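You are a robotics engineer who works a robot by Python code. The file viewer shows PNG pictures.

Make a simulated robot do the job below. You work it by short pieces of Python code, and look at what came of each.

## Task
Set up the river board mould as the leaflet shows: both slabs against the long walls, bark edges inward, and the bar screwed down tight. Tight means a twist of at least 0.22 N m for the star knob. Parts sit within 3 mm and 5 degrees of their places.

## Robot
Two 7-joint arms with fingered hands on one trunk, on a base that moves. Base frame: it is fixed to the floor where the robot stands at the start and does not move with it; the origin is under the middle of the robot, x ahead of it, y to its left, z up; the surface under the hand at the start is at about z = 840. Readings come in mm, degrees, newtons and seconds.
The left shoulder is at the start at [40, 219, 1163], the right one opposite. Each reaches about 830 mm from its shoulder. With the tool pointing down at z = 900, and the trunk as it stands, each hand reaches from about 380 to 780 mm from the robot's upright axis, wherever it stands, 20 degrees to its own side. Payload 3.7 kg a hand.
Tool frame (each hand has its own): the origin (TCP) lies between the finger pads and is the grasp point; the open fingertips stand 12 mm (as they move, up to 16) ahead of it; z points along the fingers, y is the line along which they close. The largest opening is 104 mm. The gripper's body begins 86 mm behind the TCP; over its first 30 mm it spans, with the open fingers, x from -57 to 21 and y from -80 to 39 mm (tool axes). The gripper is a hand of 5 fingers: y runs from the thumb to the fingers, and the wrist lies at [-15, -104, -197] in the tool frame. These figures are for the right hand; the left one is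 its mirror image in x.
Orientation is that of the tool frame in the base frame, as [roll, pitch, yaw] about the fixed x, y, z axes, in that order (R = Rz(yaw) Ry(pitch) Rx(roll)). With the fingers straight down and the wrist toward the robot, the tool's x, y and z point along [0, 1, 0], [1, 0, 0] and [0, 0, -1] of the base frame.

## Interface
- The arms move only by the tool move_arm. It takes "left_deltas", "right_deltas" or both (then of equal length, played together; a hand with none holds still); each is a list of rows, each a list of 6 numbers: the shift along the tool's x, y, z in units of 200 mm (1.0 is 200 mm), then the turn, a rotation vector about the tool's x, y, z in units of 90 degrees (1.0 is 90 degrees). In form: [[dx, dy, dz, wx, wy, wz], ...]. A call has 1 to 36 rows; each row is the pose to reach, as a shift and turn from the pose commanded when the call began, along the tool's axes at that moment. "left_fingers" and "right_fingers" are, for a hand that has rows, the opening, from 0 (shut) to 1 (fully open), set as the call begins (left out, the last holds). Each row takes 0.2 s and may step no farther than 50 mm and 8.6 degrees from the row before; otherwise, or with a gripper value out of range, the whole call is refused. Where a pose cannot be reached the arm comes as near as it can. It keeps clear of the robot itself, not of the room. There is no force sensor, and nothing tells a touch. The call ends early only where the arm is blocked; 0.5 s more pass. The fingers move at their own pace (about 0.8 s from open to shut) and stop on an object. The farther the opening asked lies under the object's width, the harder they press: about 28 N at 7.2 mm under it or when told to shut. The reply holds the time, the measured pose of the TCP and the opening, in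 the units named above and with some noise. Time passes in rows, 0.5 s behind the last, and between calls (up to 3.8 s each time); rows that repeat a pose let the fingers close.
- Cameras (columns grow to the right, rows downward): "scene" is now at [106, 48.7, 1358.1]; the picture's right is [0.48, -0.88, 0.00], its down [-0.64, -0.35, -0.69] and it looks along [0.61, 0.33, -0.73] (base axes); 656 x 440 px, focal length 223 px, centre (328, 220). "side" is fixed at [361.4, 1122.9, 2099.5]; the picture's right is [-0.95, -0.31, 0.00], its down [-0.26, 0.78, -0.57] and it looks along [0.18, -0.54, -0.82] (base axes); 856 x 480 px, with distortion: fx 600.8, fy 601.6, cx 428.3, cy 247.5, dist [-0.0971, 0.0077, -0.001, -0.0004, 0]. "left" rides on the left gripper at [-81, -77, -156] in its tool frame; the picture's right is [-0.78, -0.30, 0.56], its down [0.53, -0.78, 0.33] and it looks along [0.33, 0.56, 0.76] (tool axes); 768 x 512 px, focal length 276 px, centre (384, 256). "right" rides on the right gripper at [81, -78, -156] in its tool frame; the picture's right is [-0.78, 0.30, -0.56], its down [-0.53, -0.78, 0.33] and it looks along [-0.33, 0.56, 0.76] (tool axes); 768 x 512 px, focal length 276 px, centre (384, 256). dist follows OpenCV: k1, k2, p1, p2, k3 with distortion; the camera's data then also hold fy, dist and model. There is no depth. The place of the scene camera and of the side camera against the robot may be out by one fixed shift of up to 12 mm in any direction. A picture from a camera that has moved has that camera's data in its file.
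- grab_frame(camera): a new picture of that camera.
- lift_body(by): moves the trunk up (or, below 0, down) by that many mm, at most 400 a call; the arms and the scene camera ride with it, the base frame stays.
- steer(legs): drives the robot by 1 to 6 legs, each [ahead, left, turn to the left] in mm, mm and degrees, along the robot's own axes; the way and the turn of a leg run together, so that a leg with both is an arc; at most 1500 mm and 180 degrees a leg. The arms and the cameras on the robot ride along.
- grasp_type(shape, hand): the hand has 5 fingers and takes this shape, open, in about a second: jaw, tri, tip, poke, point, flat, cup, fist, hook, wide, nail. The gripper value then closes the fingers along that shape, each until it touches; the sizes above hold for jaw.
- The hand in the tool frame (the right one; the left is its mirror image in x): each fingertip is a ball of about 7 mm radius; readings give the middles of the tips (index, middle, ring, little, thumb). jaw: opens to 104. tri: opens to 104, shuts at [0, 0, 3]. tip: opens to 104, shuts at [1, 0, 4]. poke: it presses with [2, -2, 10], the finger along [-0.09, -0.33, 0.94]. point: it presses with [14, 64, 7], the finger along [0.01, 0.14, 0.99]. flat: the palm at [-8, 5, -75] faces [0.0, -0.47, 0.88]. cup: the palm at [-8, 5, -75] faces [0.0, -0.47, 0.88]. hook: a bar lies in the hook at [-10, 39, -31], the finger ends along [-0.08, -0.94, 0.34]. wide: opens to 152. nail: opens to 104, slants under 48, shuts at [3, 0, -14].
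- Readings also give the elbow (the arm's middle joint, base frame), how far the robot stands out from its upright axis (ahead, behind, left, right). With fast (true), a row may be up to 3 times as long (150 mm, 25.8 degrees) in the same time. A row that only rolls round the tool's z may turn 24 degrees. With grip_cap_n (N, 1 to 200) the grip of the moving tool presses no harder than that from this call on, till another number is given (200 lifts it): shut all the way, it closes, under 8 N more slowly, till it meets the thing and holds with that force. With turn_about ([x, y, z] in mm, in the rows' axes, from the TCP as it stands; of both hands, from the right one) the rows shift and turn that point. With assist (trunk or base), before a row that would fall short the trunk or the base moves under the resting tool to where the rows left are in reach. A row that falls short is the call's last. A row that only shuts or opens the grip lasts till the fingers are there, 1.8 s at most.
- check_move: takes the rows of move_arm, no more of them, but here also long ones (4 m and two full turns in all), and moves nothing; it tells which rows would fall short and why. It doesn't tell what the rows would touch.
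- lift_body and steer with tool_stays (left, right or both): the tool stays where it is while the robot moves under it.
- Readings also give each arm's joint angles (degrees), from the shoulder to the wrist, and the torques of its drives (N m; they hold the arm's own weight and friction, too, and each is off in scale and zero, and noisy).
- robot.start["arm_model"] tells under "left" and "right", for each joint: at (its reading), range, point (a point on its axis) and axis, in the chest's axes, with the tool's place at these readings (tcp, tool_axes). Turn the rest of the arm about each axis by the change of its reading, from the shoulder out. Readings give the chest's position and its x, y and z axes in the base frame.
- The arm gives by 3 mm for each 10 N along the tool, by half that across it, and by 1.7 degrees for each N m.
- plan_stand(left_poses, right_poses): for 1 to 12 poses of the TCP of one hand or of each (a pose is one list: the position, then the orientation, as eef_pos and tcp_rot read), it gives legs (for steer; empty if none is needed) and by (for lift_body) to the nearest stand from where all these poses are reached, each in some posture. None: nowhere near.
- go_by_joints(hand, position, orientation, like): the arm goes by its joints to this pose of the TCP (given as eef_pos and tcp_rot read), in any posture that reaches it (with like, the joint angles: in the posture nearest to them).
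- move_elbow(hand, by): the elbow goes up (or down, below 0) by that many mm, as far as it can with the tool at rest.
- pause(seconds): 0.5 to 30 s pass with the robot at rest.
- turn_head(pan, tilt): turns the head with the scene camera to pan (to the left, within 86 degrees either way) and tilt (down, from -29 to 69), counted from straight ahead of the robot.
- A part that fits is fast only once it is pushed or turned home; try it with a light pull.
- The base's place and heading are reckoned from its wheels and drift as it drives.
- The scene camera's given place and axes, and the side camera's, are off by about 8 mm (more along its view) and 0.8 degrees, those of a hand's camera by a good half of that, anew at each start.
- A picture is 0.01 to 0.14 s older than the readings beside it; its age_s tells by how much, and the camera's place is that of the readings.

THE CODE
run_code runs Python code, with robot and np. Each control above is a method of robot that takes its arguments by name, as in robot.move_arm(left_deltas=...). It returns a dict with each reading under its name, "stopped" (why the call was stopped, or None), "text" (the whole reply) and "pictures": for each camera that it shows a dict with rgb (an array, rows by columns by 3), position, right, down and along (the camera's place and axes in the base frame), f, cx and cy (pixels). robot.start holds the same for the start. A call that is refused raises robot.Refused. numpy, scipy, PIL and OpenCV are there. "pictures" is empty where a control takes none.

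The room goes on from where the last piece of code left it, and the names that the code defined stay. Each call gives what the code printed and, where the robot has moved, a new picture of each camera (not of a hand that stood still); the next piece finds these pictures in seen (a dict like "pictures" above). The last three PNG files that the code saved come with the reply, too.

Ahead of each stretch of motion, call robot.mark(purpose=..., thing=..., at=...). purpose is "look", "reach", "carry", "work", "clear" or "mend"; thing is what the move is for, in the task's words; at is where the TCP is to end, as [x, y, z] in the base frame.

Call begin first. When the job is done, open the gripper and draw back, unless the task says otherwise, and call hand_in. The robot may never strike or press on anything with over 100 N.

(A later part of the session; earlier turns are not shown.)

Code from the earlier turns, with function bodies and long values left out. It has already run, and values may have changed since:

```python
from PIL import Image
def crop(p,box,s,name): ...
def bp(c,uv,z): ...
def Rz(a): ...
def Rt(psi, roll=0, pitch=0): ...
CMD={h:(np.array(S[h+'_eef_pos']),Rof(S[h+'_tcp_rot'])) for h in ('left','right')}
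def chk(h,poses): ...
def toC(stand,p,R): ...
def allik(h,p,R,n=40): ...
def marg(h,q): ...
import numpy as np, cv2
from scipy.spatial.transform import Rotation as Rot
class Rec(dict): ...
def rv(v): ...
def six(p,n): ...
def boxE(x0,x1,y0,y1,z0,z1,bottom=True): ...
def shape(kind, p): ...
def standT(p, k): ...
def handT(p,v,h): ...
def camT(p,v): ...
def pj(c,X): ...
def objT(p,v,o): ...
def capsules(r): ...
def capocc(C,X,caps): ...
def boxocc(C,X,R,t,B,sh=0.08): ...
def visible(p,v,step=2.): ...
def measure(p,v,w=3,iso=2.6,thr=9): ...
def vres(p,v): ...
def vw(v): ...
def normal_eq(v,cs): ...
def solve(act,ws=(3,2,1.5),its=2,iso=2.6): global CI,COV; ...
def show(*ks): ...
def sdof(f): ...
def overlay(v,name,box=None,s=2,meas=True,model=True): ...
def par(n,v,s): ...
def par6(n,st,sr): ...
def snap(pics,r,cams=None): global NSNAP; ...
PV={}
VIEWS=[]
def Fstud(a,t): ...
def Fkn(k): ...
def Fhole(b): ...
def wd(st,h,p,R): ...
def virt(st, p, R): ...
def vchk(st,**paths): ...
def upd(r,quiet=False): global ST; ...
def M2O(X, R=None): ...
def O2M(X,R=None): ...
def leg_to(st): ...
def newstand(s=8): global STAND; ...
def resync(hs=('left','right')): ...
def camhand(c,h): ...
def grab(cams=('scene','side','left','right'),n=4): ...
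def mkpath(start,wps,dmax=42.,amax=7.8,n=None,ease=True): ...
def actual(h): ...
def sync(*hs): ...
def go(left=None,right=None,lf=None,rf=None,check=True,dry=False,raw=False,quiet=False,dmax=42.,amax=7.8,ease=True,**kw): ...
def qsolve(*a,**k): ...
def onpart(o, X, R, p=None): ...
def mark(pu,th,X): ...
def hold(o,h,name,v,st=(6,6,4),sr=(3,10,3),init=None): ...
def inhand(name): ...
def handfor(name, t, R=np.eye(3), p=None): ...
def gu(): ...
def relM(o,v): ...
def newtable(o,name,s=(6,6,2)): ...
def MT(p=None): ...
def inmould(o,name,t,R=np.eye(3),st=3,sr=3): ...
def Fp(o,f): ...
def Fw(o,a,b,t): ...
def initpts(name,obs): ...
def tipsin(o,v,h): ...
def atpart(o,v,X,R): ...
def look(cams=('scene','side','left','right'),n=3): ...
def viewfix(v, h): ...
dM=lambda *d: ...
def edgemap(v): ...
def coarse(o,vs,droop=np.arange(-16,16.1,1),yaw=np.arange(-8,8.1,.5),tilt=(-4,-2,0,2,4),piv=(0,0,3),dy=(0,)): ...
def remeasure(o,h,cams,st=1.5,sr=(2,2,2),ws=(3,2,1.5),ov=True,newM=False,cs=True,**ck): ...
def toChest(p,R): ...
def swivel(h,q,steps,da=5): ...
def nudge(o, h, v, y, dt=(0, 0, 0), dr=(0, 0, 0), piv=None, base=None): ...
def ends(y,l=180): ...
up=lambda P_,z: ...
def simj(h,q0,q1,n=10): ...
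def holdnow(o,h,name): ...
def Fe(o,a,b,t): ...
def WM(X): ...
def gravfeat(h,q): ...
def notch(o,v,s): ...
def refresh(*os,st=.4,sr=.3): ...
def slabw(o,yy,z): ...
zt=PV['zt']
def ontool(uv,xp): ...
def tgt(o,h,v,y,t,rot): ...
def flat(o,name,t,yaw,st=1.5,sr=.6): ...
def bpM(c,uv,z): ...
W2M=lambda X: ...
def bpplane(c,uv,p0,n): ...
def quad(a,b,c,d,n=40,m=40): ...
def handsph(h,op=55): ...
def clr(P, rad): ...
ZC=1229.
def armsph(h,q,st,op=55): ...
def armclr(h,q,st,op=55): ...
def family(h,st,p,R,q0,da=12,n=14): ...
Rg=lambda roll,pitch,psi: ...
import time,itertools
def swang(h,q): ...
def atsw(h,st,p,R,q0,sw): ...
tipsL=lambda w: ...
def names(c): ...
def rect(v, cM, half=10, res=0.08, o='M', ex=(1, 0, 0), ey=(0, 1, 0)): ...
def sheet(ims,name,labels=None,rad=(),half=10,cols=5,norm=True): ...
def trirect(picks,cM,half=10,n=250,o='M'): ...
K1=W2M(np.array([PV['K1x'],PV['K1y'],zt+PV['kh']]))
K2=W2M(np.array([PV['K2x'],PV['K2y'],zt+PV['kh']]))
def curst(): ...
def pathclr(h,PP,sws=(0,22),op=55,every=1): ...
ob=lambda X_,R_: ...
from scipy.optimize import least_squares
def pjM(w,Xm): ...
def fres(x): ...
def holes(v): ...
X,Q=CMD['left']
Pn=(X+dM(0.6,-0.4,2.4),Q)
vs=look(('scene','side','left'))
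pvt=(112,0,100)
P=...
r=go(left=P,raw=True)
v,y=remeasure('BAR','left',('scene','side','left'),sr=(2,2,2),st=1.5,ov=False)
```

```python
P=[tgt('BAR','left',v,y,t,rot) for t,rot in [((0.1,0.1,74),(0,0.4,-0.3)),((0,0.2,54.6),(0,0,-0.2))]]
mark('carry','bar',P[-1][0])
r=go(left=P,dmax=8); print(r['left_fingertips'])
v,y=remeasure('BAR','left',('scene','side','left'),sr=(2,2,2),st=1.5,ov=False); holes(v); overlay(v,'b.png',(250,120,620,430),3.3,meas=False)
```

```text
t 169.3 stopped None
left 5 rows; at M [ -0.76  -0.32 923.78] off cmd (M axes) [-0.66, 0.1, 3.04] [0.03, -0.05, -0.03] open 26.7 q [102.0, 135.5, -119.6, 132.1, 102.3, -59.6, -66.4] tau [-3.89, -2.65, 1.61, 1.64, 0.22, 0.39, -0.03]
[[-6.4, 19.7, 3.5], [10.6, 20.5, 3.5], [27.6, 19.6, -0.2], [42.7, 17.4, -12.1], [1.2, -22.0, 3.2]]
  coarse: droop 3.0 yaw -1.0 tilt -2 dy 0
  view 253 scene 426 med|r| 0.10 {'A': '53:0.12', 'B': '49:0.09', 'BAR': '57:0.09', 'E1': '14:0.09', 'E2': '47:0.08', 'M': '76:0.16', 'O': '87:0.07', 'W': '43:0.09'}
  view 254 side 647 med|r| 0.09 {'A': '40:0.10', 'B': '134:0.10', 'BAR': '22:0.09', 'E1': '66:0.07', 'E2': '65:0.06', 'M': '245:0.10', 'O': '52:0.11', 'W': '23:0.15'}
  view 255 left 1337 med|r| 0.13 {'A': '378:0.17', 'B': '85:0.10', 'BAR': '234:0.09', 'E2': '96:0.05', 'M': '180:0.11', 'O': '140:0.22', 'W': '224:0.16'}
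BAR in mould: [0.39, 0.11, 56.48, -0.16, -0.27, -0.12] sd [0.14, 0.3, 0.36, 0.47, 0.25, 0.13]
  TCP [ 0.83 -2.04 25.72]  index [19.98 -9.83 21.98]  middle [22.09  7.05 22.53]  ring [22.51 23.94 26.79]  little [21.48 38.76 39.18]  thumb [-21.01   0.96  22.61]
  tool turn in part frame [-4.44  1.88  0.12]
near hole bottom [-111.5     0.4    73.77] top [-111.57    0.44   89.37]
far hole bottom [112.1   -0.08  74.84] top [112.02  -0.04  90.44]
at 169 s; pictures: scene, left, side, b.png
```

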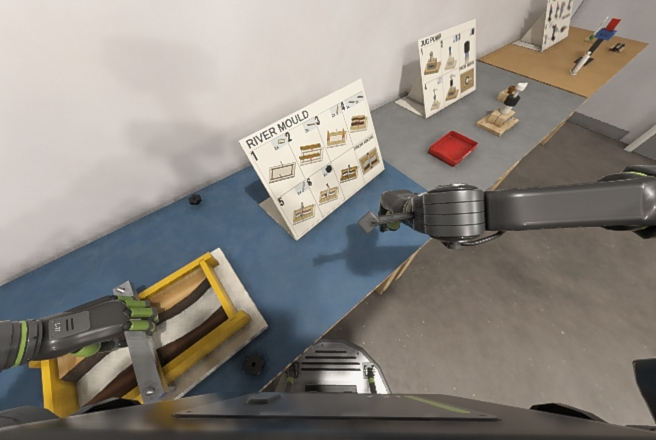

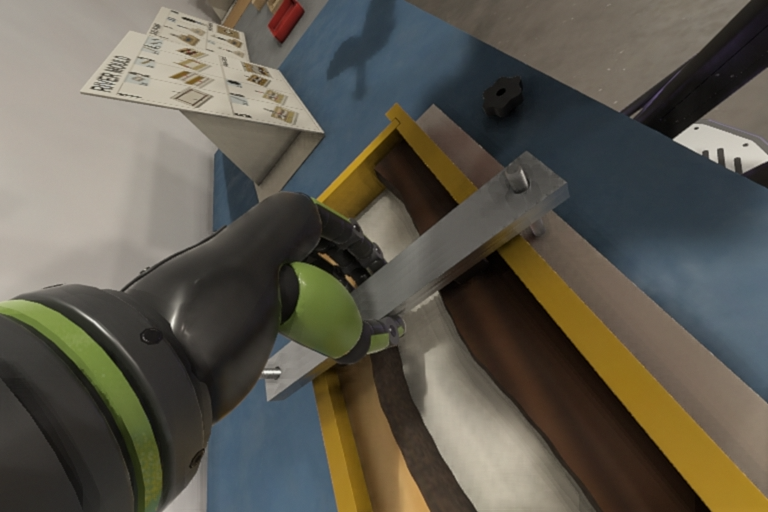

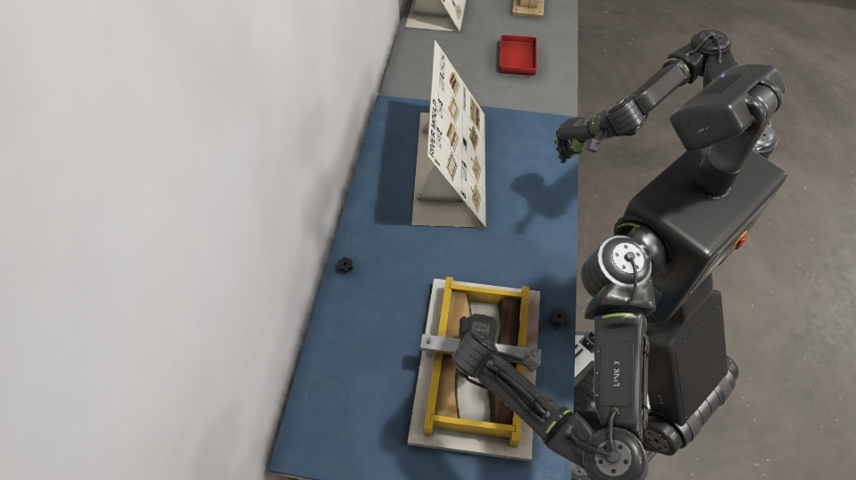

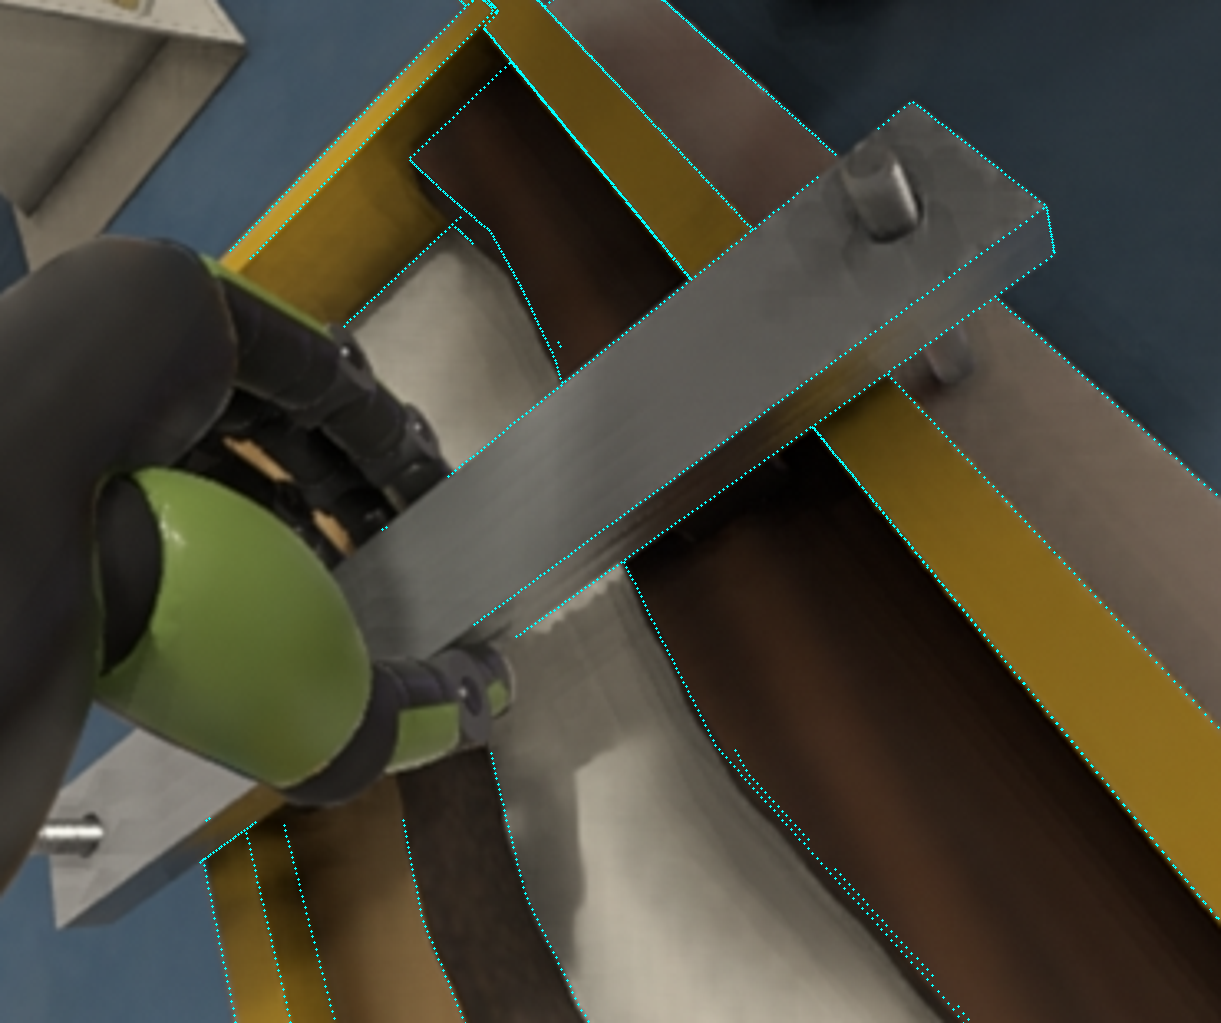

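```python
byid={w['id']:w for w in VIEWS}
crop(byid[231]['c'],(360,170,420,230),12,'b.png'); crop(byid[255]['c'],(472,68,532,128),12,'c.png')
def yawrange(h,st,p,qs,sw=10,tilt=None):
    p=np.array(p,float)+[0,0,zt]; psi0=st[2]+(-30 if h=='left' else 0); q=atsw(h,st,p,Rt(psi0),qs,sw)
    if q is None: return None
    out=[]
    for sg in (-1,1):
        qq=q; ps=psi0
        while abs(ps-psi0)<260:
            q1=atsw(h,st,p,Rt(ps+sg*10),qq,sw)
            if q1 is None or marg(h,q1).min()<4 or np.abs(q1-qq)[3:].max()>35: break
            qq=q1; ps+=sg*10
        out.append((ps,qq.round(0).tolist()))
    return out
t0=time.time()
for st in [(-450,-30,-30,ZC),(-500,-30,-25,ZC),(-480,-100,-25,ZC),(-520,0,-15,ZC),(-450,-100,-35,ZC),(-560,-50,-15,ZC)]:
    print(st); print('  left far ',yawrange('left',st,(112,0,108),np.array([90,70,-110,110,60,-60,60.]))); print('  right near',yawrange('right',st,(-112,0,108),np.array([80,20,-100,110,-135,85,-80.])))
print(time.time()-t0)
```

```text
(-450, -30, -30, 1229.0)
  left far  [(-200, [85.0, 37.0, -99.0, 58.0, 112.0, -110.0, -148.0]), (80, [89.0, 40.0, -103.0, 89.0, 76.0, -110.0, 159.0])]
  right near None
(-500, -30, -25, 1229.0)
  left far  [(-155, [84.0, 25.0, -99.0, 25.0, 126.0, -104.0, -130.0]), (95, [87.0, 25.0, -101.0, 59.0, 78.0, -111.0, 153.0])]
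  right near [(-25, [89.0, -21.0, -105.0, 92.0, -125.0, 92.0, -63.0]), (55, [89.0, -1.0, -105.0, 97.0, -109.0, 41.0, -153.0])]
(-480, -100, -25, 1229.0)
  left far  [(-175, [85.0, 36.0, -99.0, 42.0, 118.0, -109.0, -143.0]), (95, [88.0, 39.0, -102.0, 77.0, 77.0, -111.0, 157.0])]
  right near None
(-520, 0, -15, 1229.0)
  left far  [(-105, [85.0, 21.0, -100.0, 34.0, 135.0, -74.0, -86.0]), (85, [84.0, -3.0, -102.0, 27.0, 69.0, -104.0, 128.0])]
  right near [(-65, [88.0, -17.0, -104.0, 80.0, -109.0, 108.0, -33.0]), (55, [90.0, 14.0, -105.0, 103.0, -112.0, 41.0, -150.0])]
(-450, -100, -35, 1229.0)
  left far  [(-205, [86.0, 56.0, -99.0, 73.0, 108.0, -110.0, -152.0]), (85, [89.0, 59.0, -104.0, 100.0, 75.0, -111.0, 161.0])]
  right near None
(-560, -50, -15, 1229.0)
  left far  [(-95, [83.0, 17.0, -99.0, 14.0, 137.0, -79.0, -90.0]), (75, [85.0, 6.0, -101.0, 32.0, 64.0, -97.0, 118.0])]
  right near [(-25, [89.0, -16.0, -104.0, 83.0, -124.0, 90.0, -67.0]), (55, [89.0, 3.0, -104.0, 89.0, -105.0, 41.0, -157.0])]
3.557314395904541
at 169 s; pictures: b.png, c.png
```

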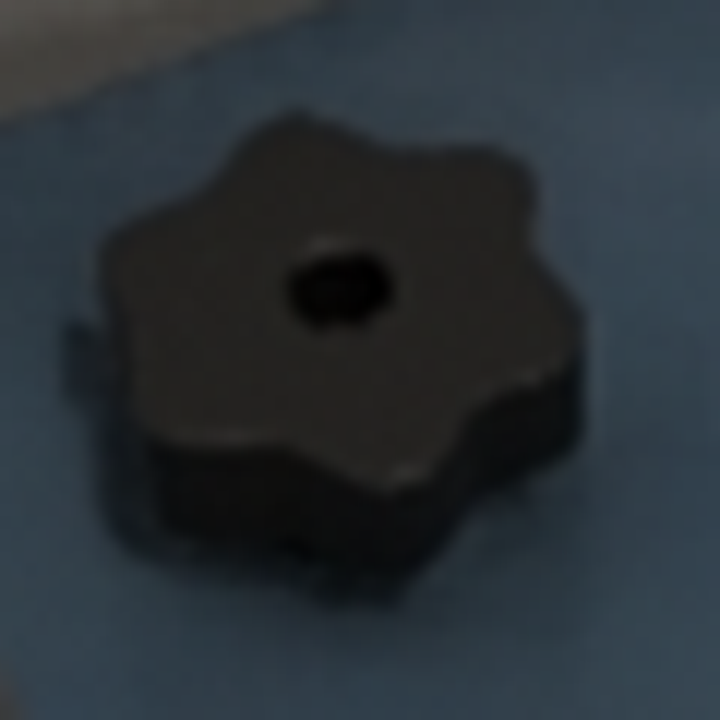

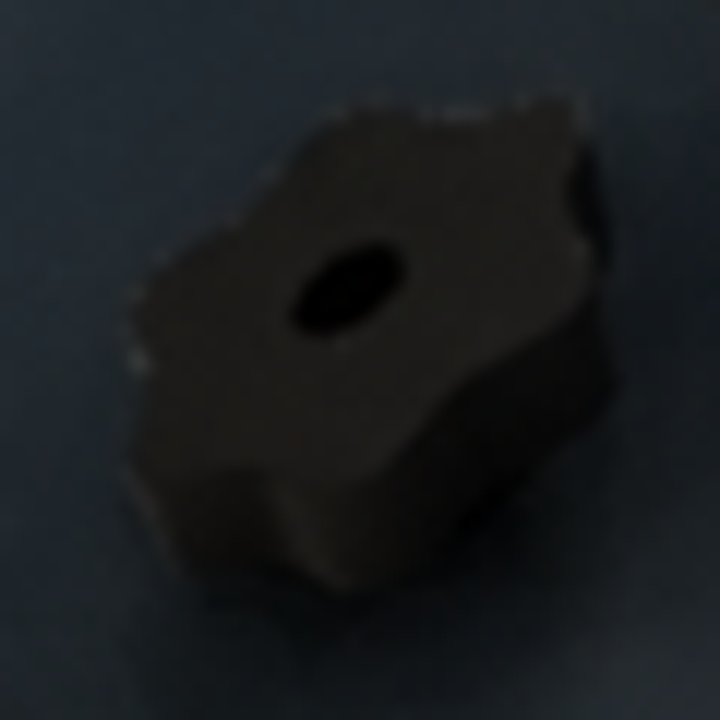

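```python
mark('clear','bar',CMD['left'][0])
r=upd(robot.grasp_type(shape='tri',hand='left')); print(r['left_fingertips'],r['left_opening'],r['left_shape'])
inmould('BAR','BARm3_',y[:3],rv(y[3:])@Rz(-90),st=1,sr=.8)
vs=look(('scene','side','left')); solve(vs); v=vs[2]; y=relM('BAR',v); holes(v); print(O2M(actual('left')[0]),O2M(CMD['left'][0]))
byid={w['id']:w for w in VIEWS}
sheet([rect(byid[j],K2,25,.125) for j in [231,230,256,257]]+[rect(byid[j],K1,25,.125) for j in [240,255,214,256]],'b.png',[231,230,256,257,240,255,214,256],rad=(4.5,16,19.7),half=25,cols=4)
```

```text
t 170.2 stopped None
[[-9.7, 58.0, 2.9], [8.1, 57.6, 4.4], [24.6, -5.8, -52.1], [35.7, -9.2, -59.1], [-0.5, -58.2, 1.4]] 97.9 tri
  view 256 scene 442 med|r| 0.10 {'A': '58:0.11', 'B': '51:0.06', 'BAR': '75:0.08', 'E1': '13:0.12', 'E2': '53:0.11', 'M': '77:0.18', 'O': '72:0.09', 'W': '43:0.11'}
  view 257 side 650 med|r| 0.10 {'A': '39:0.09', 'B': '134:0.10', 'BAR': '21:0.10', 'E1': '64:0.08', 'E2': '65:0.06', 'M': '250:0.10', 'O': '51:0.12', 'W': '26:0.24'}
  view 258 left 1322 med|r| 0.12 {'A': '378:0.13', 'B': '79:0.13', 'BAR': '251:0.08', 'E2': '96:0.06', 'M': '175:0.14', 'O': '112:0.17', 'W': '231:0.17'}
BAR in mould: [0.25, 0.97, 56.14, -0.15, -0.04, -0.05] sd [0.13, 0.25, 0.27, 0.39, 0.15, 0.09]
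near hole bottom [-111.56    1.13   73.89] top [-111.57    1.17   89.49]
far hole bottom [112.04   0.92  74.03] top [112.03   0.96  89.63]
[ -1.2    0.63 920.72] [ -0.23  -0.53 920.74]
at 170 s; pictures: scene, left, side, b.png
```

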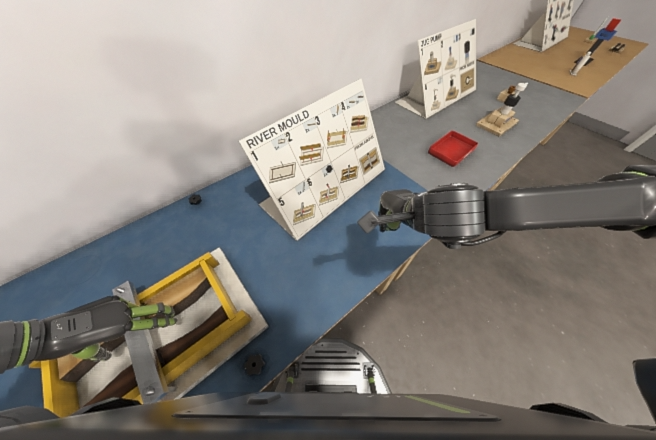

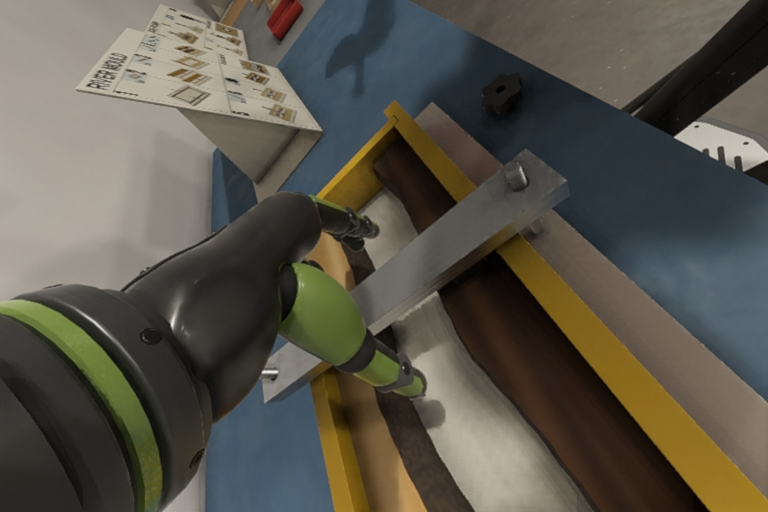

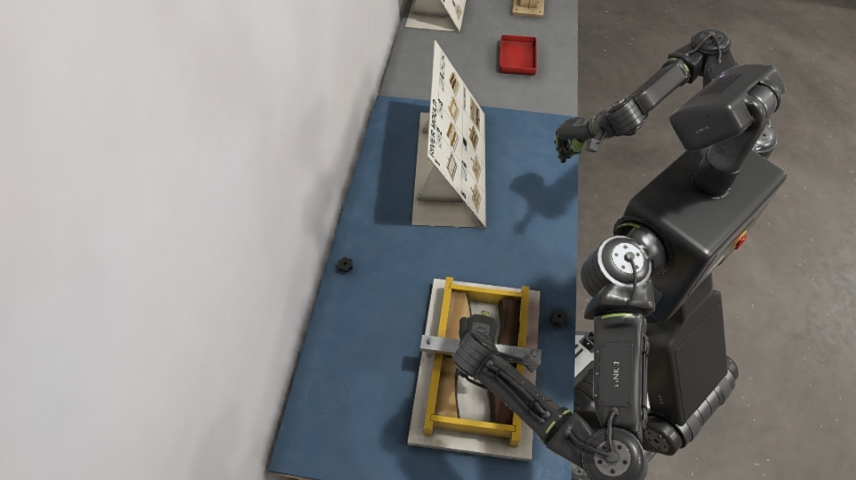

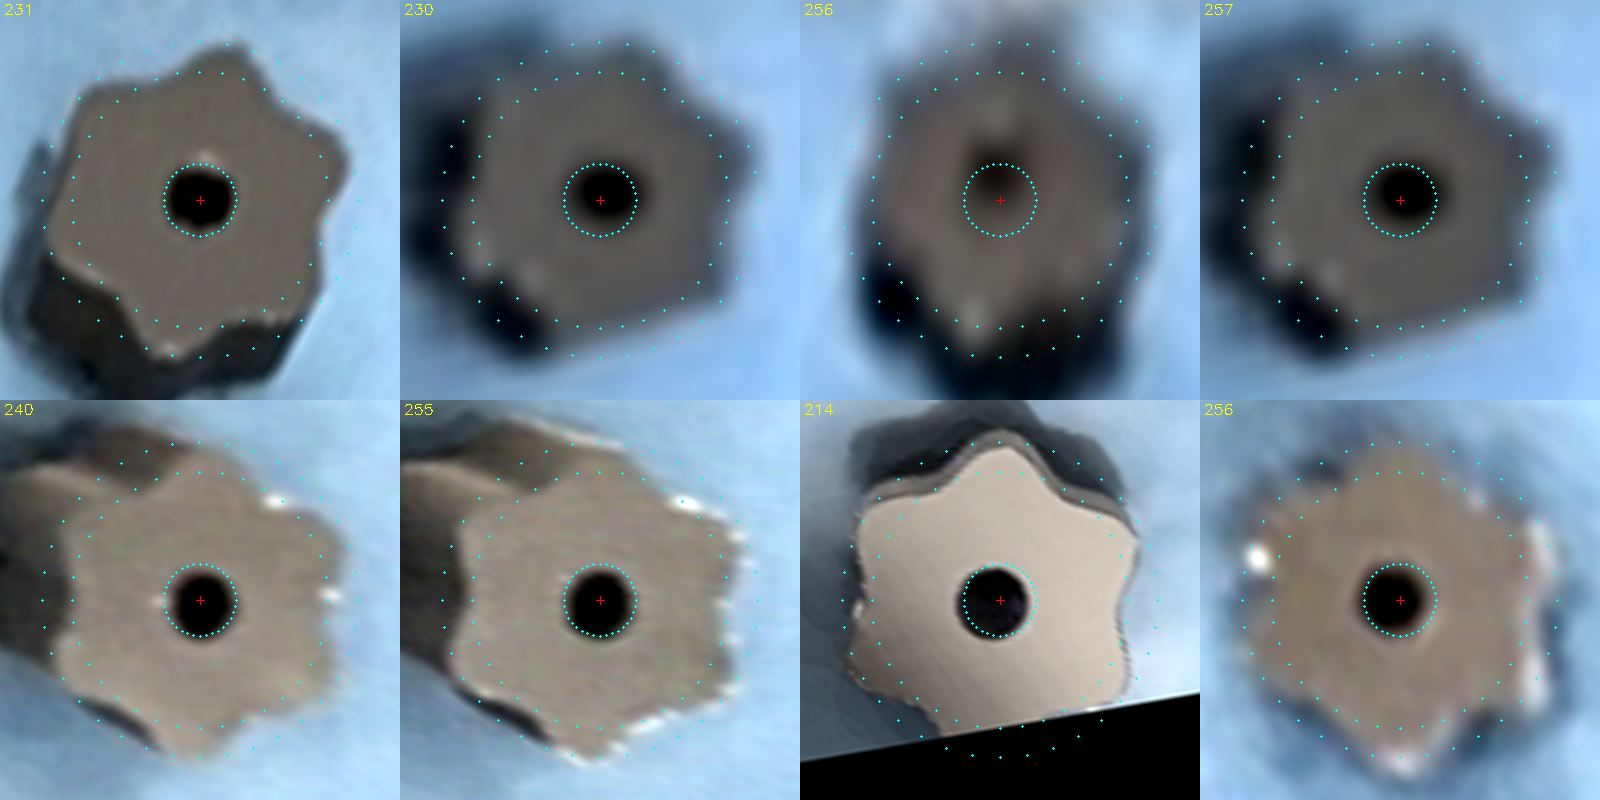

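```python
Rk=Rg(-13,0,-103); kc=np.array([-0.7,-0.8,3.0])
K2c=np.array([K2[0],K2[1],zt+13.7]); gK=M2O(K2c-Rk@kc,Rk)
X,Q=CMD['left']
LP=[(X+dM(2,0,30),Q),M2O((30,-15,zt+140),Rg(-2,0,-95)),M2O((150,-100,zt+135),Rg(-8,0,-99)),M2O((290,-190,zt+92),Rg(-13,0,-102)),(gK[0]+dM(-9,0,38),gK[1])]
PPd=go(left=LP+[gK],dry=True); pathclr('left',PPd['left'],sws=(5,22))
# where the room wall is: its foot line and the table's back edge
w=byid[213]; c_=camT(PV,w)
for uv in [(400,322),(415,311),(375,339)]: print('wall foot',W2M(bp(c_,uv,0.)))
w=byid[231]; c_=camT(PV,w)
for uv in [(500,127),(600,94),(350,184)]: print('table back edge',W2M(bp(c_,uv,zt)))
crop(byid[213]['c'],(320,270,440,370),8,'b.png')
```

```text
14 rows: every row is in reach
[  1.  -0. 101.]   leaf 318 finger wall 345  leaf 318 finger wall 345 [  96.  134. -114.  133.  107.  -58.  -66.]
[ 18.  -9. 134.]   leaf 308 finger wall 327  leaf 308 finger wall 327 [  93.  130. -105.  132.  112.  -60.  -62.]
[ 51. -28. 140.]   leaf 283 finger wall 294  leaf 283 finger wall 294 [  92.  122. -103.  128.  113.  -58.  -60.]
[ 84. -52. 139.]   leaf 256 finger wall 265  leaf 256 finger wall 265 [  91.  114. -102.  124.  112.  -55.  -59.]
[116. -76. 137.]   leaf 231 finger wall 238  leaf 231 finger wall 238 [  90.  107. -101.  119.  112.  -52.  -59.]
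[149. -99. 135.]   leaf 210 finger wall 209  leaf 210 finger wall 209 [  98.  100. -108.  113.  111.  -52.  -59.]
[ 181. -122.  131.]   leaf 194 finger wall 179  leaf 195 finger wall 179 [ 124.   94. -134.  107.  111.  -52.  -60.]
[ 214. -144.  122.]   leaf 185 finger wall 150 none [ 57.  86. -68.  99. 113. -49. -63.]
[ 246. -165.  111.]   leaf 180 finger wall 121  leaf 180 finger wall 121 [ 65.  80. -76.  91. 113. -50. -67.]
[ 279. -184.   97.]   leaf 174 finger wall 89  leaf 174 finger wall 90 [ 70.  73. -81.  81. 116. -50. -72.]
[ 311. -201.   81.]   leaf 165 finger wall 56  leaf 165 finger wall 56 [ 71.  65. -83.  68. 120. -52. -80.]
[ 340. -213.   57.]   leaf 162 finger wall 26  leaf 162 finger wall 26 [ 70.  57. -84.  52. 125. -55. -88.]
[ 349. -214.   29.]   leaf 157 finger wall 17  leaf 157 finger wall 17 [ 67.  52. -82.  44. 127. -56. -94.]
[ 351. -213.   17.]   leaf 154 finger wall 16  leaf 154 finger wall 16 [ 66.  51. -82.  41. 128. -56. -97.]
wall foot [ 422.84  668.4  -841.7 ]
wall foot [ 417.47  577.25 -841.7 ]
wall foot [ 437.56  825.25 -841.7 ]
table back edge [ 399.5  -381.91    0.23]
table back edge [ 391.13 -526.92    0.23]
table back edge [ 399.91 -190.31    0.23]
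at 170 s; pictures: scene, side, b.png
```

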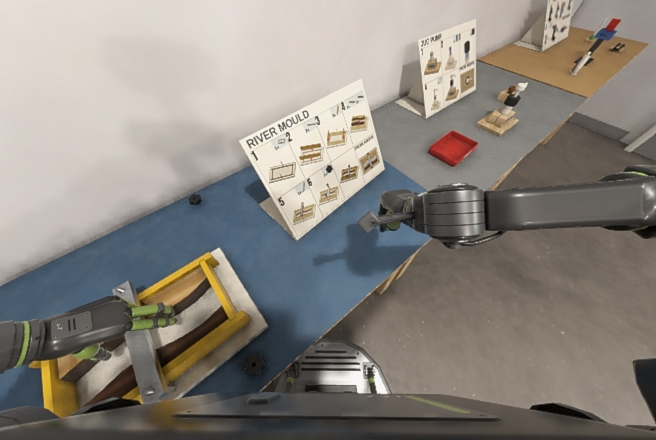

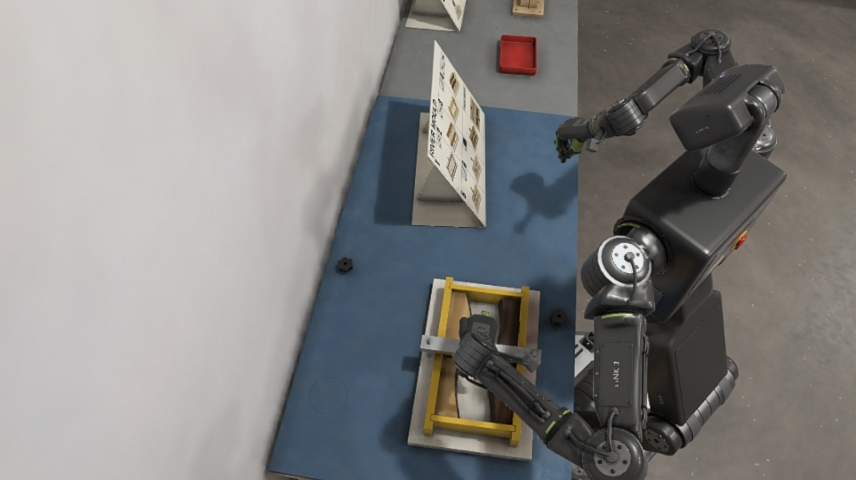

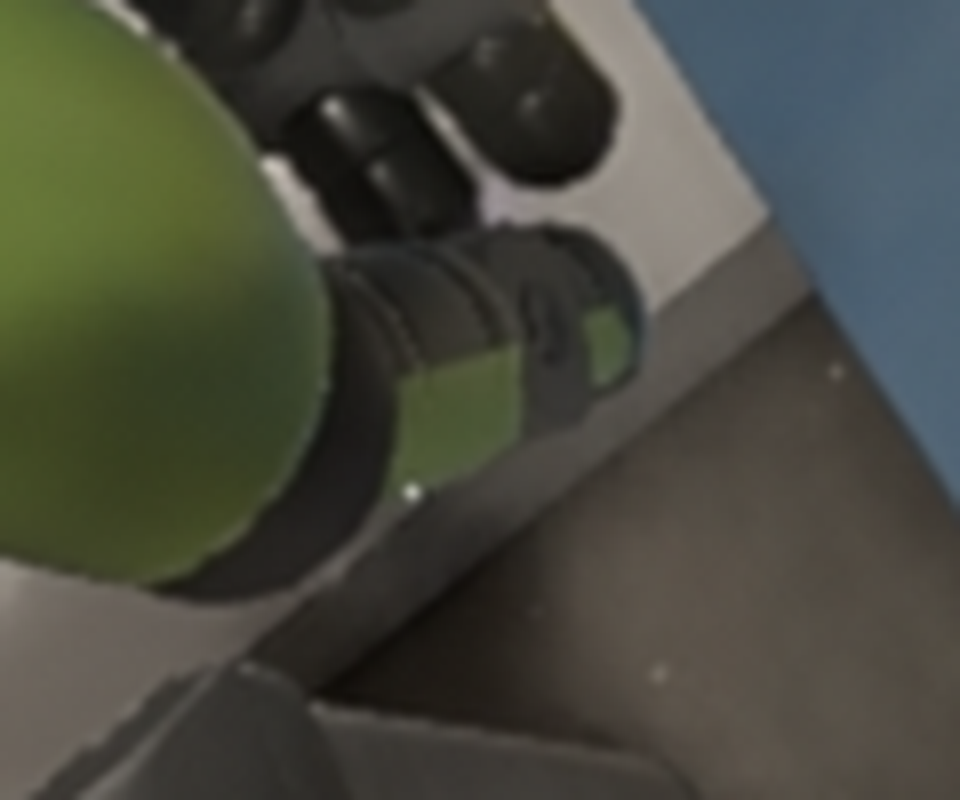

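```python
for j,vv_ in [(231,-212),(231,-400),(213,200),(217,-100),(257,-212),(257,200)]:
    im=rect(byid[j],(400,vv_,0),20,.1).mean(2)-0*1; col=rect(byid[j],(400,vv_,0),20,.1); b_=(col[...,2]-col[...,0]).mean(1); k_=np.argmax(np.diff(cv2.GaussianBlur(b_[:,None],(1,21),4)[:,0])); print(j,vv_,'table edge u',round(420-(k_+1)*.1,1))
mark('reach','star knob',LP[-1][0])
r=go(left=LP,lf=0.54); print(r['left_fingertips'])
vs=look(('scene','side','left')); solve(vs); v=vs[2]; byid={w['id']:w for w in VIEWS}
sheet([rect(w,K2,25,.125) for w in vs[1:]],'b.png',None,rad=(4.2,15.7,20),half=25,cols=2)
Rh,th=handT(PV,v,'left'); print('hand in M',W2M(th))
```

```text
231 -212 table edge u 400.5
231 -400 table edge u 398.6
213 200 table edge u 403.3
217 -100 table edge u 394.3
257 -212 table edge u 401.3
257 200 table edge u 405.9
t 174.0 stopped None
left 13 rows; at M [ 342.67 -211.4   896.38] off cmd (M axes) [1.1, 1.75, -0.33] [0.06, -0.31, 0.42] open 55.5 q [82.3, 57.3, -107.7, 54.2, 141.4, -48.3, -93.8] tau [13.55, 1.32, 3.89, -0.55, 0.57, 0.34, 0.06]
[[-8.6, 34.9, 3.7], [9.0, 35.4, 3.9], [24.3, -6.5, -54.3], [37.2, -7.9, -61.9], [0.0, -35.7, 2.5]]
  view 259 scene 535 med|r| 0.10 {'A': '50:0.11', 'B': '87:0.08', 'BAR': '109:0.09', 'E2': '46:0.11', 'M': '84:0.15', 'O': '116:0.09', 'W': '43:0.11'}
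  view 260 side 588 med|r| 0.10 {'A': '54:0.09', 'B': '77:0.08', 'BAR': '113:0.11', 'E1': '64:0.08', 'M': '167:0.07', 'O': '53:0.11', 'W': '60:0.28'}
  view 261 left 19 med|r| 0.07 {'M': '19:0.07'}
hand in M [ 342.93 -211.54   54.59]
at 174 s; pictures: scene, left, side, b.png
```

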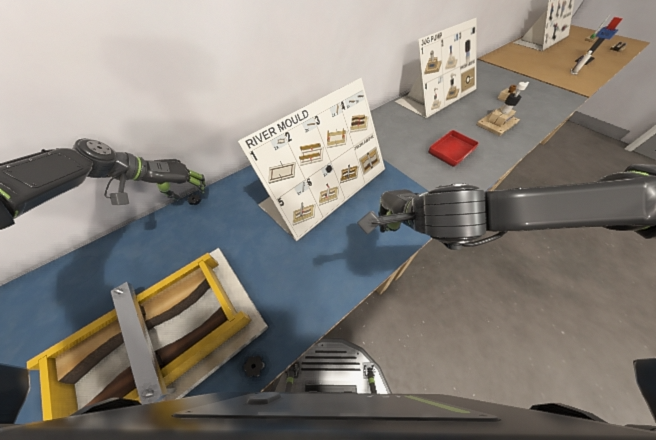

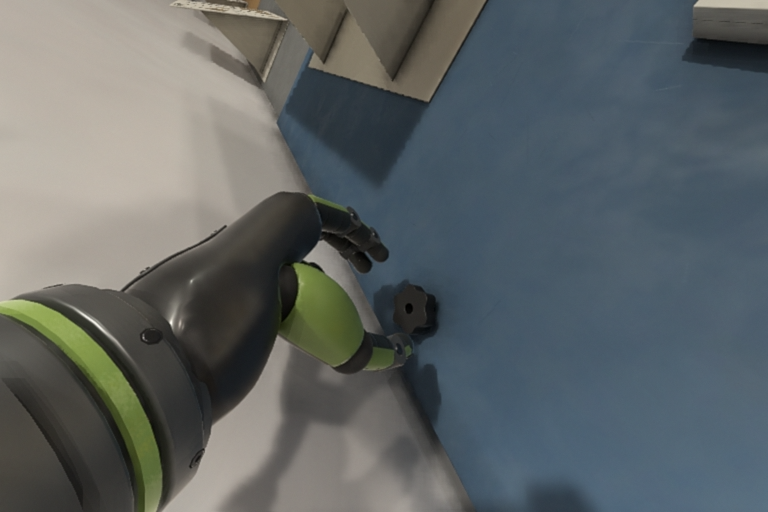

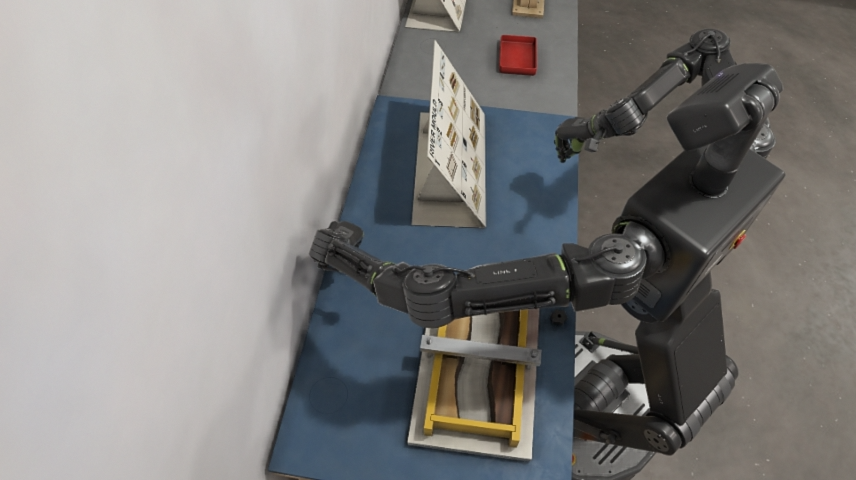

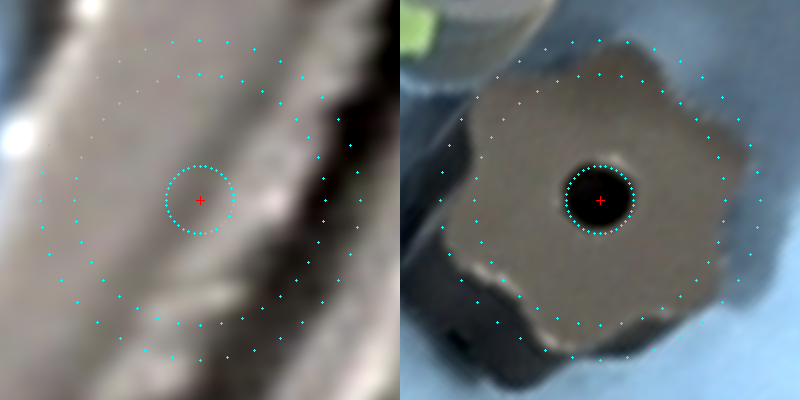

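```python
tg_=np.array([K2[0]+0.2,K2[1]+0.1,13.7])-Rk@kc; d_=tg_-W2M(th); print(tg_,d_)
X,Q=CMD['left']; Pn=(X+dM(*d_),Q)
mark('reach','star knob',Pn[0])
r=go(left=[(X+dM(d_[0]*.8,d_[1]*.8,d_[2]*.5),Q),Pn],dmax=16)
vs=look(('scene','left')); solve(vs); v=vs[1]; Rh,th=handT(PV,v,'left'); print('hand in M',W2M(th)); Rm_,tm_=MT()
print([ (W2M(th+Rh@np.array(t_))-K2*[1,1,0]).round(1).tolist() for t_ in np.array(r['left_fingertips'])[[0,1,4]]])
sheet([rect(v,K2,35,.125)],'b.png',None,rad=(4.2,15.7,20),half=35,cols=1)
```

```text
[ 350.77 -213.05   16.78] [  7.84  -1.52 -37.81]
t 175.1 stopped None
left 4 rows; at M [ 349.91 -211.55  859.65] off cmd (M axes) [0.48, 3.13, 0.75] [0.12, -0.17, 0.27] open 55.5 q [73.6, 52.9, -99.6, 45.1, 141.2, -50.1, -98.7] tau [13.88, 2.33, 3.39, -0.69, 0.76, 0.31, 0.03]
  view 262 scene 529 med|r| 0.11 {'A': '53:0.13', 'B': '79:0.09', 'BAR': '114:0.09', 'E2': '46:0.10', 'M': '82:0.17', 'O': '113:0.10', 'W': '42:0.08'}
  view 263 left 0 med|r| 0.00 {}
hand in M [ 349.92 -211.55   17.96]
[[-15.9, -31.5, 12.3], [0.8, -35.8, 16.1], [7.6, 35.5, 15.6]]
at 175 s; pictures: scene, left, side, b.png
```

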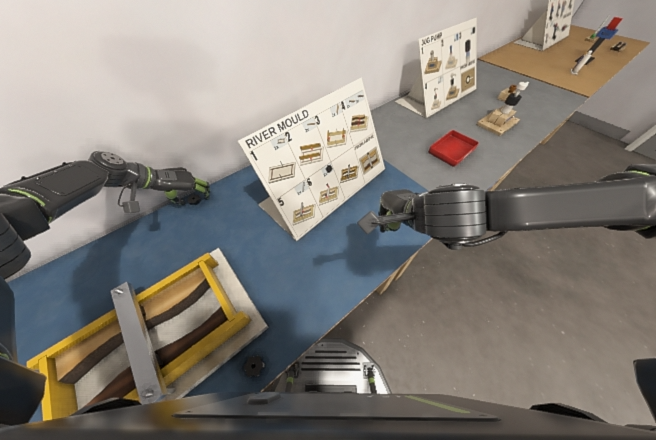

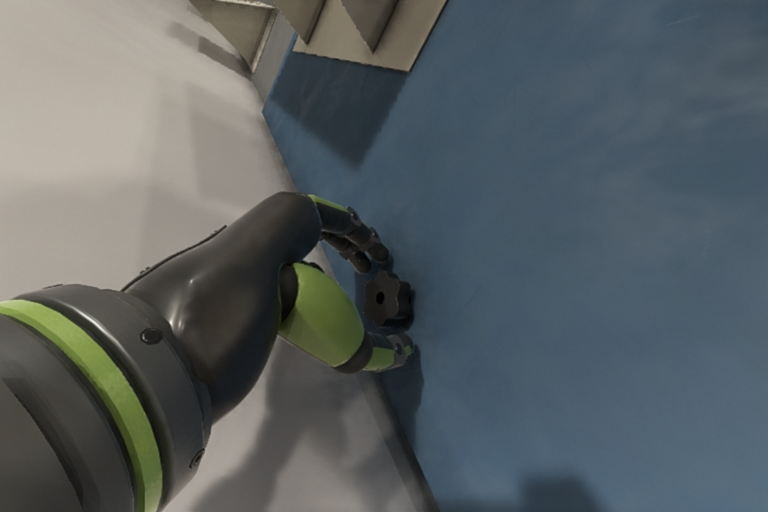

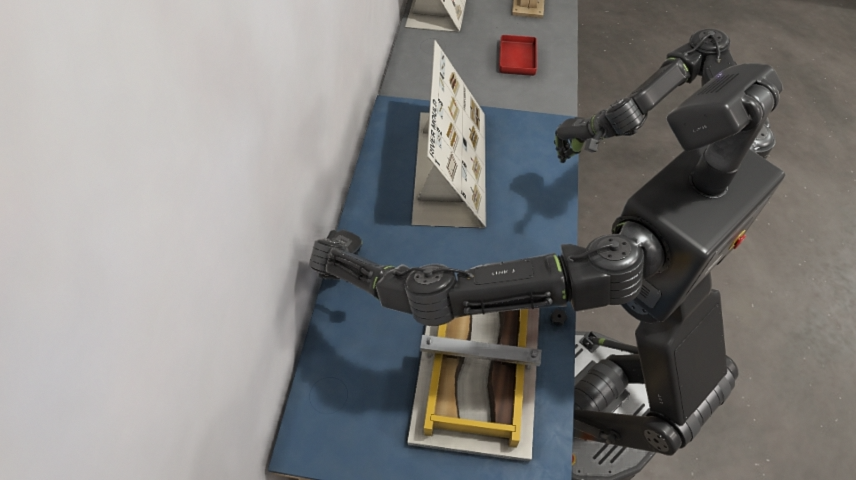

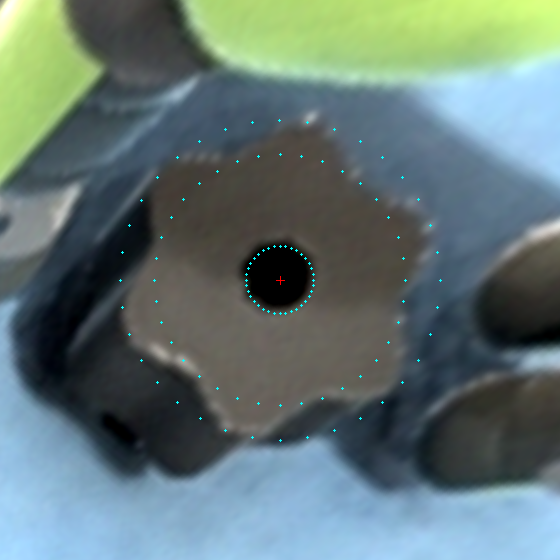

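```python
from scipy.ndimage import map_coordinates,gaussian_filter
KS=np.array([17.75,2.1,0.25,4.2])   # star mean radius, harmonics, hole radius
def kpts(ks=None,n=120,m=24):
    ks=KS if ks is None else ks; a=np.linspace(0,2*np.pi,n,endpoint=False); rr=ks[0]+ks[1]*np.cos(6*a)+ks[2]*np.cos(12*a); b=np.linspace(0,2*np.pi,m,endpoint=False)
    return np.c_[rr*np.cos(a),rr*np.sin(a),0*a],np.c_[ks[3]*np.cos(b),ks[3]*np.sin(b),0*b]
def pjW(c,X): uv=pj(c,np.atleast_2d(X)); return uv[0] if isinstance(uv,tuple) else uv
def kfit(views,frame,t0,R0_,sig_t,sig_r,shape=False,name=None,skip=None,wsl=(3,2,1.5,1.2)):
    # knob top centre t, turn R in a frame ('M', or a hand); priors along that frame's axes
    FR=[(objT(PV,w,'M') if frame=='M' else handT(PV,w,frame)) for w in views]; CS=[camT(PV,w) for w in views]
    IM=[gaussian_filter(np.sqrt(np.asarray(w['c']['rgb'],float)+4),(.5,.5,0)) for w in views]
    x=np.r_[np.zeros(6),KS]; sg=np.r_[sig_t,sig_r,[1,1,1,1] if shape else [1e-3]*4]; x0=x.copy()
    def uvs(x,j):
        A,B=kpts(x[6:]); Rr=rv(x[3:6])@R0_; X=(np.vstack([A,B])@Rr.T+t0+x[:3])@FR[j][0].T+FR[j][1]; return pjW(CS[j],X)
    for w_ in wsl:
        MS=[]
        for j,w in enumerate(views):
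            uv=uvs(x,j); tg=np.vstack([np.roll(uv[:120],-1,0)-np.roll(uv[:120],1,0),np.roll(uv[120:],-1,0)-np.roll(uv[120:],1,0)]); nr=np.c_[tg[:,1],-tg[:,0]]; nr/=np.linalg.norm(nr,axis=1,keepdims=True)
            ww=w_ if w['cam'] in('left','right') else w_*.6; s=np.linspace(-ww,ww,25); Pp=uv[:,None]+s[None,:,None]*nr[:,None]
            pr=np.stack([map_coordinates(IM[j][...,k],[Pp[...,1],Pp[...,0]],order=3,mode='nearest') for k in range(3)],-1); g=np.linalg.norm(np.gradient(pr,s,axis=1),axis=2); k=g.argmax(1)
            ok=(k>0)&(k<24)&(g.max(1)>.25)
            if skip is not None: ok&=~skip(w,uv)
            wt=np.minimum(g.max(1),.8)/.8*np.r_[np.ones(120),np.full(24,1.6)]*(1 if w['cam'] in('left','right') else .6)
            MS.append((uv+s[k][:,None]*nr,nr,ok,wt))
        def f(x): return np.r_[np.concatenate([(((uvs(x,j)-m[0])*m[1]).sum(1)*m[3])[m[2]]/.5 for j,m in enumerate(MS)]),(x-x0)/sg]
        so=least_squares(f,x,loss='soft_l1',x_scale=sg); x=so.x
    sd=np.sqrt(np.diag(np.linalg.inv(so.jac.T@so.jac)))
    if name:
        tiles=[]
        for j,w in enumerate(views):
            uv=uvs(x,j); c0=uv[120:].mean(0); hw_=max(12,np.abs(uv-c0).max()*1.7); sc=300/hw_; A=np.array([[sc,0,300-sc*c0[0]],[0,sc,300-sc*c0[1]]])
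            im=cv2.warpAffine(np.asarray(w['c']['rgb'],np.float32),A,(600,600),flags=cv2.INTER_CUBIC); im=np.ascontiguousarray((255*np.clip(im/200,0,1)**.6).astype(np.uint8))
            for p_ in uv: cv2.circle(im,tuple(int(round(z)) for z in A@[*p_,1]),1,(0,255,255),-1)
            for p_ in MS[j][0][MS[j][2]]: cv2.circle(im,tuple(int(round(z)) for z in A@[*p_,1]),1,(255,0,0),-1)
            tiles.append(im)
        Image.fromarray(np.hstack(tiles)).save(name)
    return t0+x[:3],rv(x[3:6])@R0_,x[6:],sd[:6]
byid={w['id']:w for w in VIEWS}
t_,R_,ks,sd=kfit([byid[j] for j in (231,261,263)],'M',K2,Rz(-13),[1,1,1],[.01,.01,3],shape=True,name='c.png'); print(t_,np.degrees(np.arctan2(R_[1,0],R_[0,0])),ks,sd); KS=ks; K2t,K2R=t_,R_
X,Q=CMD['left']; Pn=(X+dM(0.6,-1.2,-1.3),Q)
mark('reach','star knob',Pn[0])
r=go(left=[Pn]*3,lf=26.5/104,raw=True); print(r['left_fingertips'])
vs=look(('scene','left')); solve(vs); v=vs[1]
def toHand(v,h,t,R):
    Rh,th=handT(PV,v,h); Rm,tm=objT(PV,v,'M'); return Rh.T@(Rm@t+tm-th),Rh.T@Rm@R
def toM(v,h,t,R):
    Rh,th=handT(PV,v,h); Rm,tm=objT(PV,v,'M'); return Rm.T@(Rh@t+th-tm),Rm.T@Rh@R
t_,R_,_,sd=kfit([v],'M',K2t,K2R,[2,2,.7],[2,2,6],name='b.png'); print(t_,Rot.from_matrix(R_).as_rotvec(degrees=True),sd); kh_t,kh_R=toHand(v,'left',t_,R_); print(kh_t,kh_R[:,2])
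```

```text
[ 351.38 -212.35   19.33] -12.111431279108551 [17.99  1.84  0.06  3.91] [0.13 0.11 0.17 0.01 0.01 0.27]
t 176.2 stopped None
left 3 rows; at M [ 350.66 -213.94  857.77] off cmd (M axes) [0.62, 1.94, 0.17] [0.08, -0.2, 0.24] open 30.2 q [73.4, 52.5, -99.5, 44.5, 141.3, -50.2, -99.0] tau [14.09, 3.01, 3.44, -0.77, 0.68, 0.25, 0.03]
[[-8.5, 22.5, 4.5], [9.2, 21.8, 3.2], [25.3, -7.4, -59.4], [36.6, -7.6, -65.9], [0.1, -21.3, 2.2]]
  view 264 scene 516 med|r| 0.10 {'A': '53:0.12', 'B': '78:0.09', 'BAR': '107:0.07', 'E2': '47:0.10', 'M': '77:0.15', 'O': '113:0.10', 'W': '41:0.08'}
  view 265 left 0 med|r| 0.00 {}
[ 348.42 -213.74   21.57] [  0.04  -0.16 -12.81] [0.49 0.62 0.72 0.42 0.51 0.48]
[-0.92  0.29 -5.85] [ 0.23 -0.   -0.97]
at 176 s; pictures: scene, left, side, c.png, b.png
```

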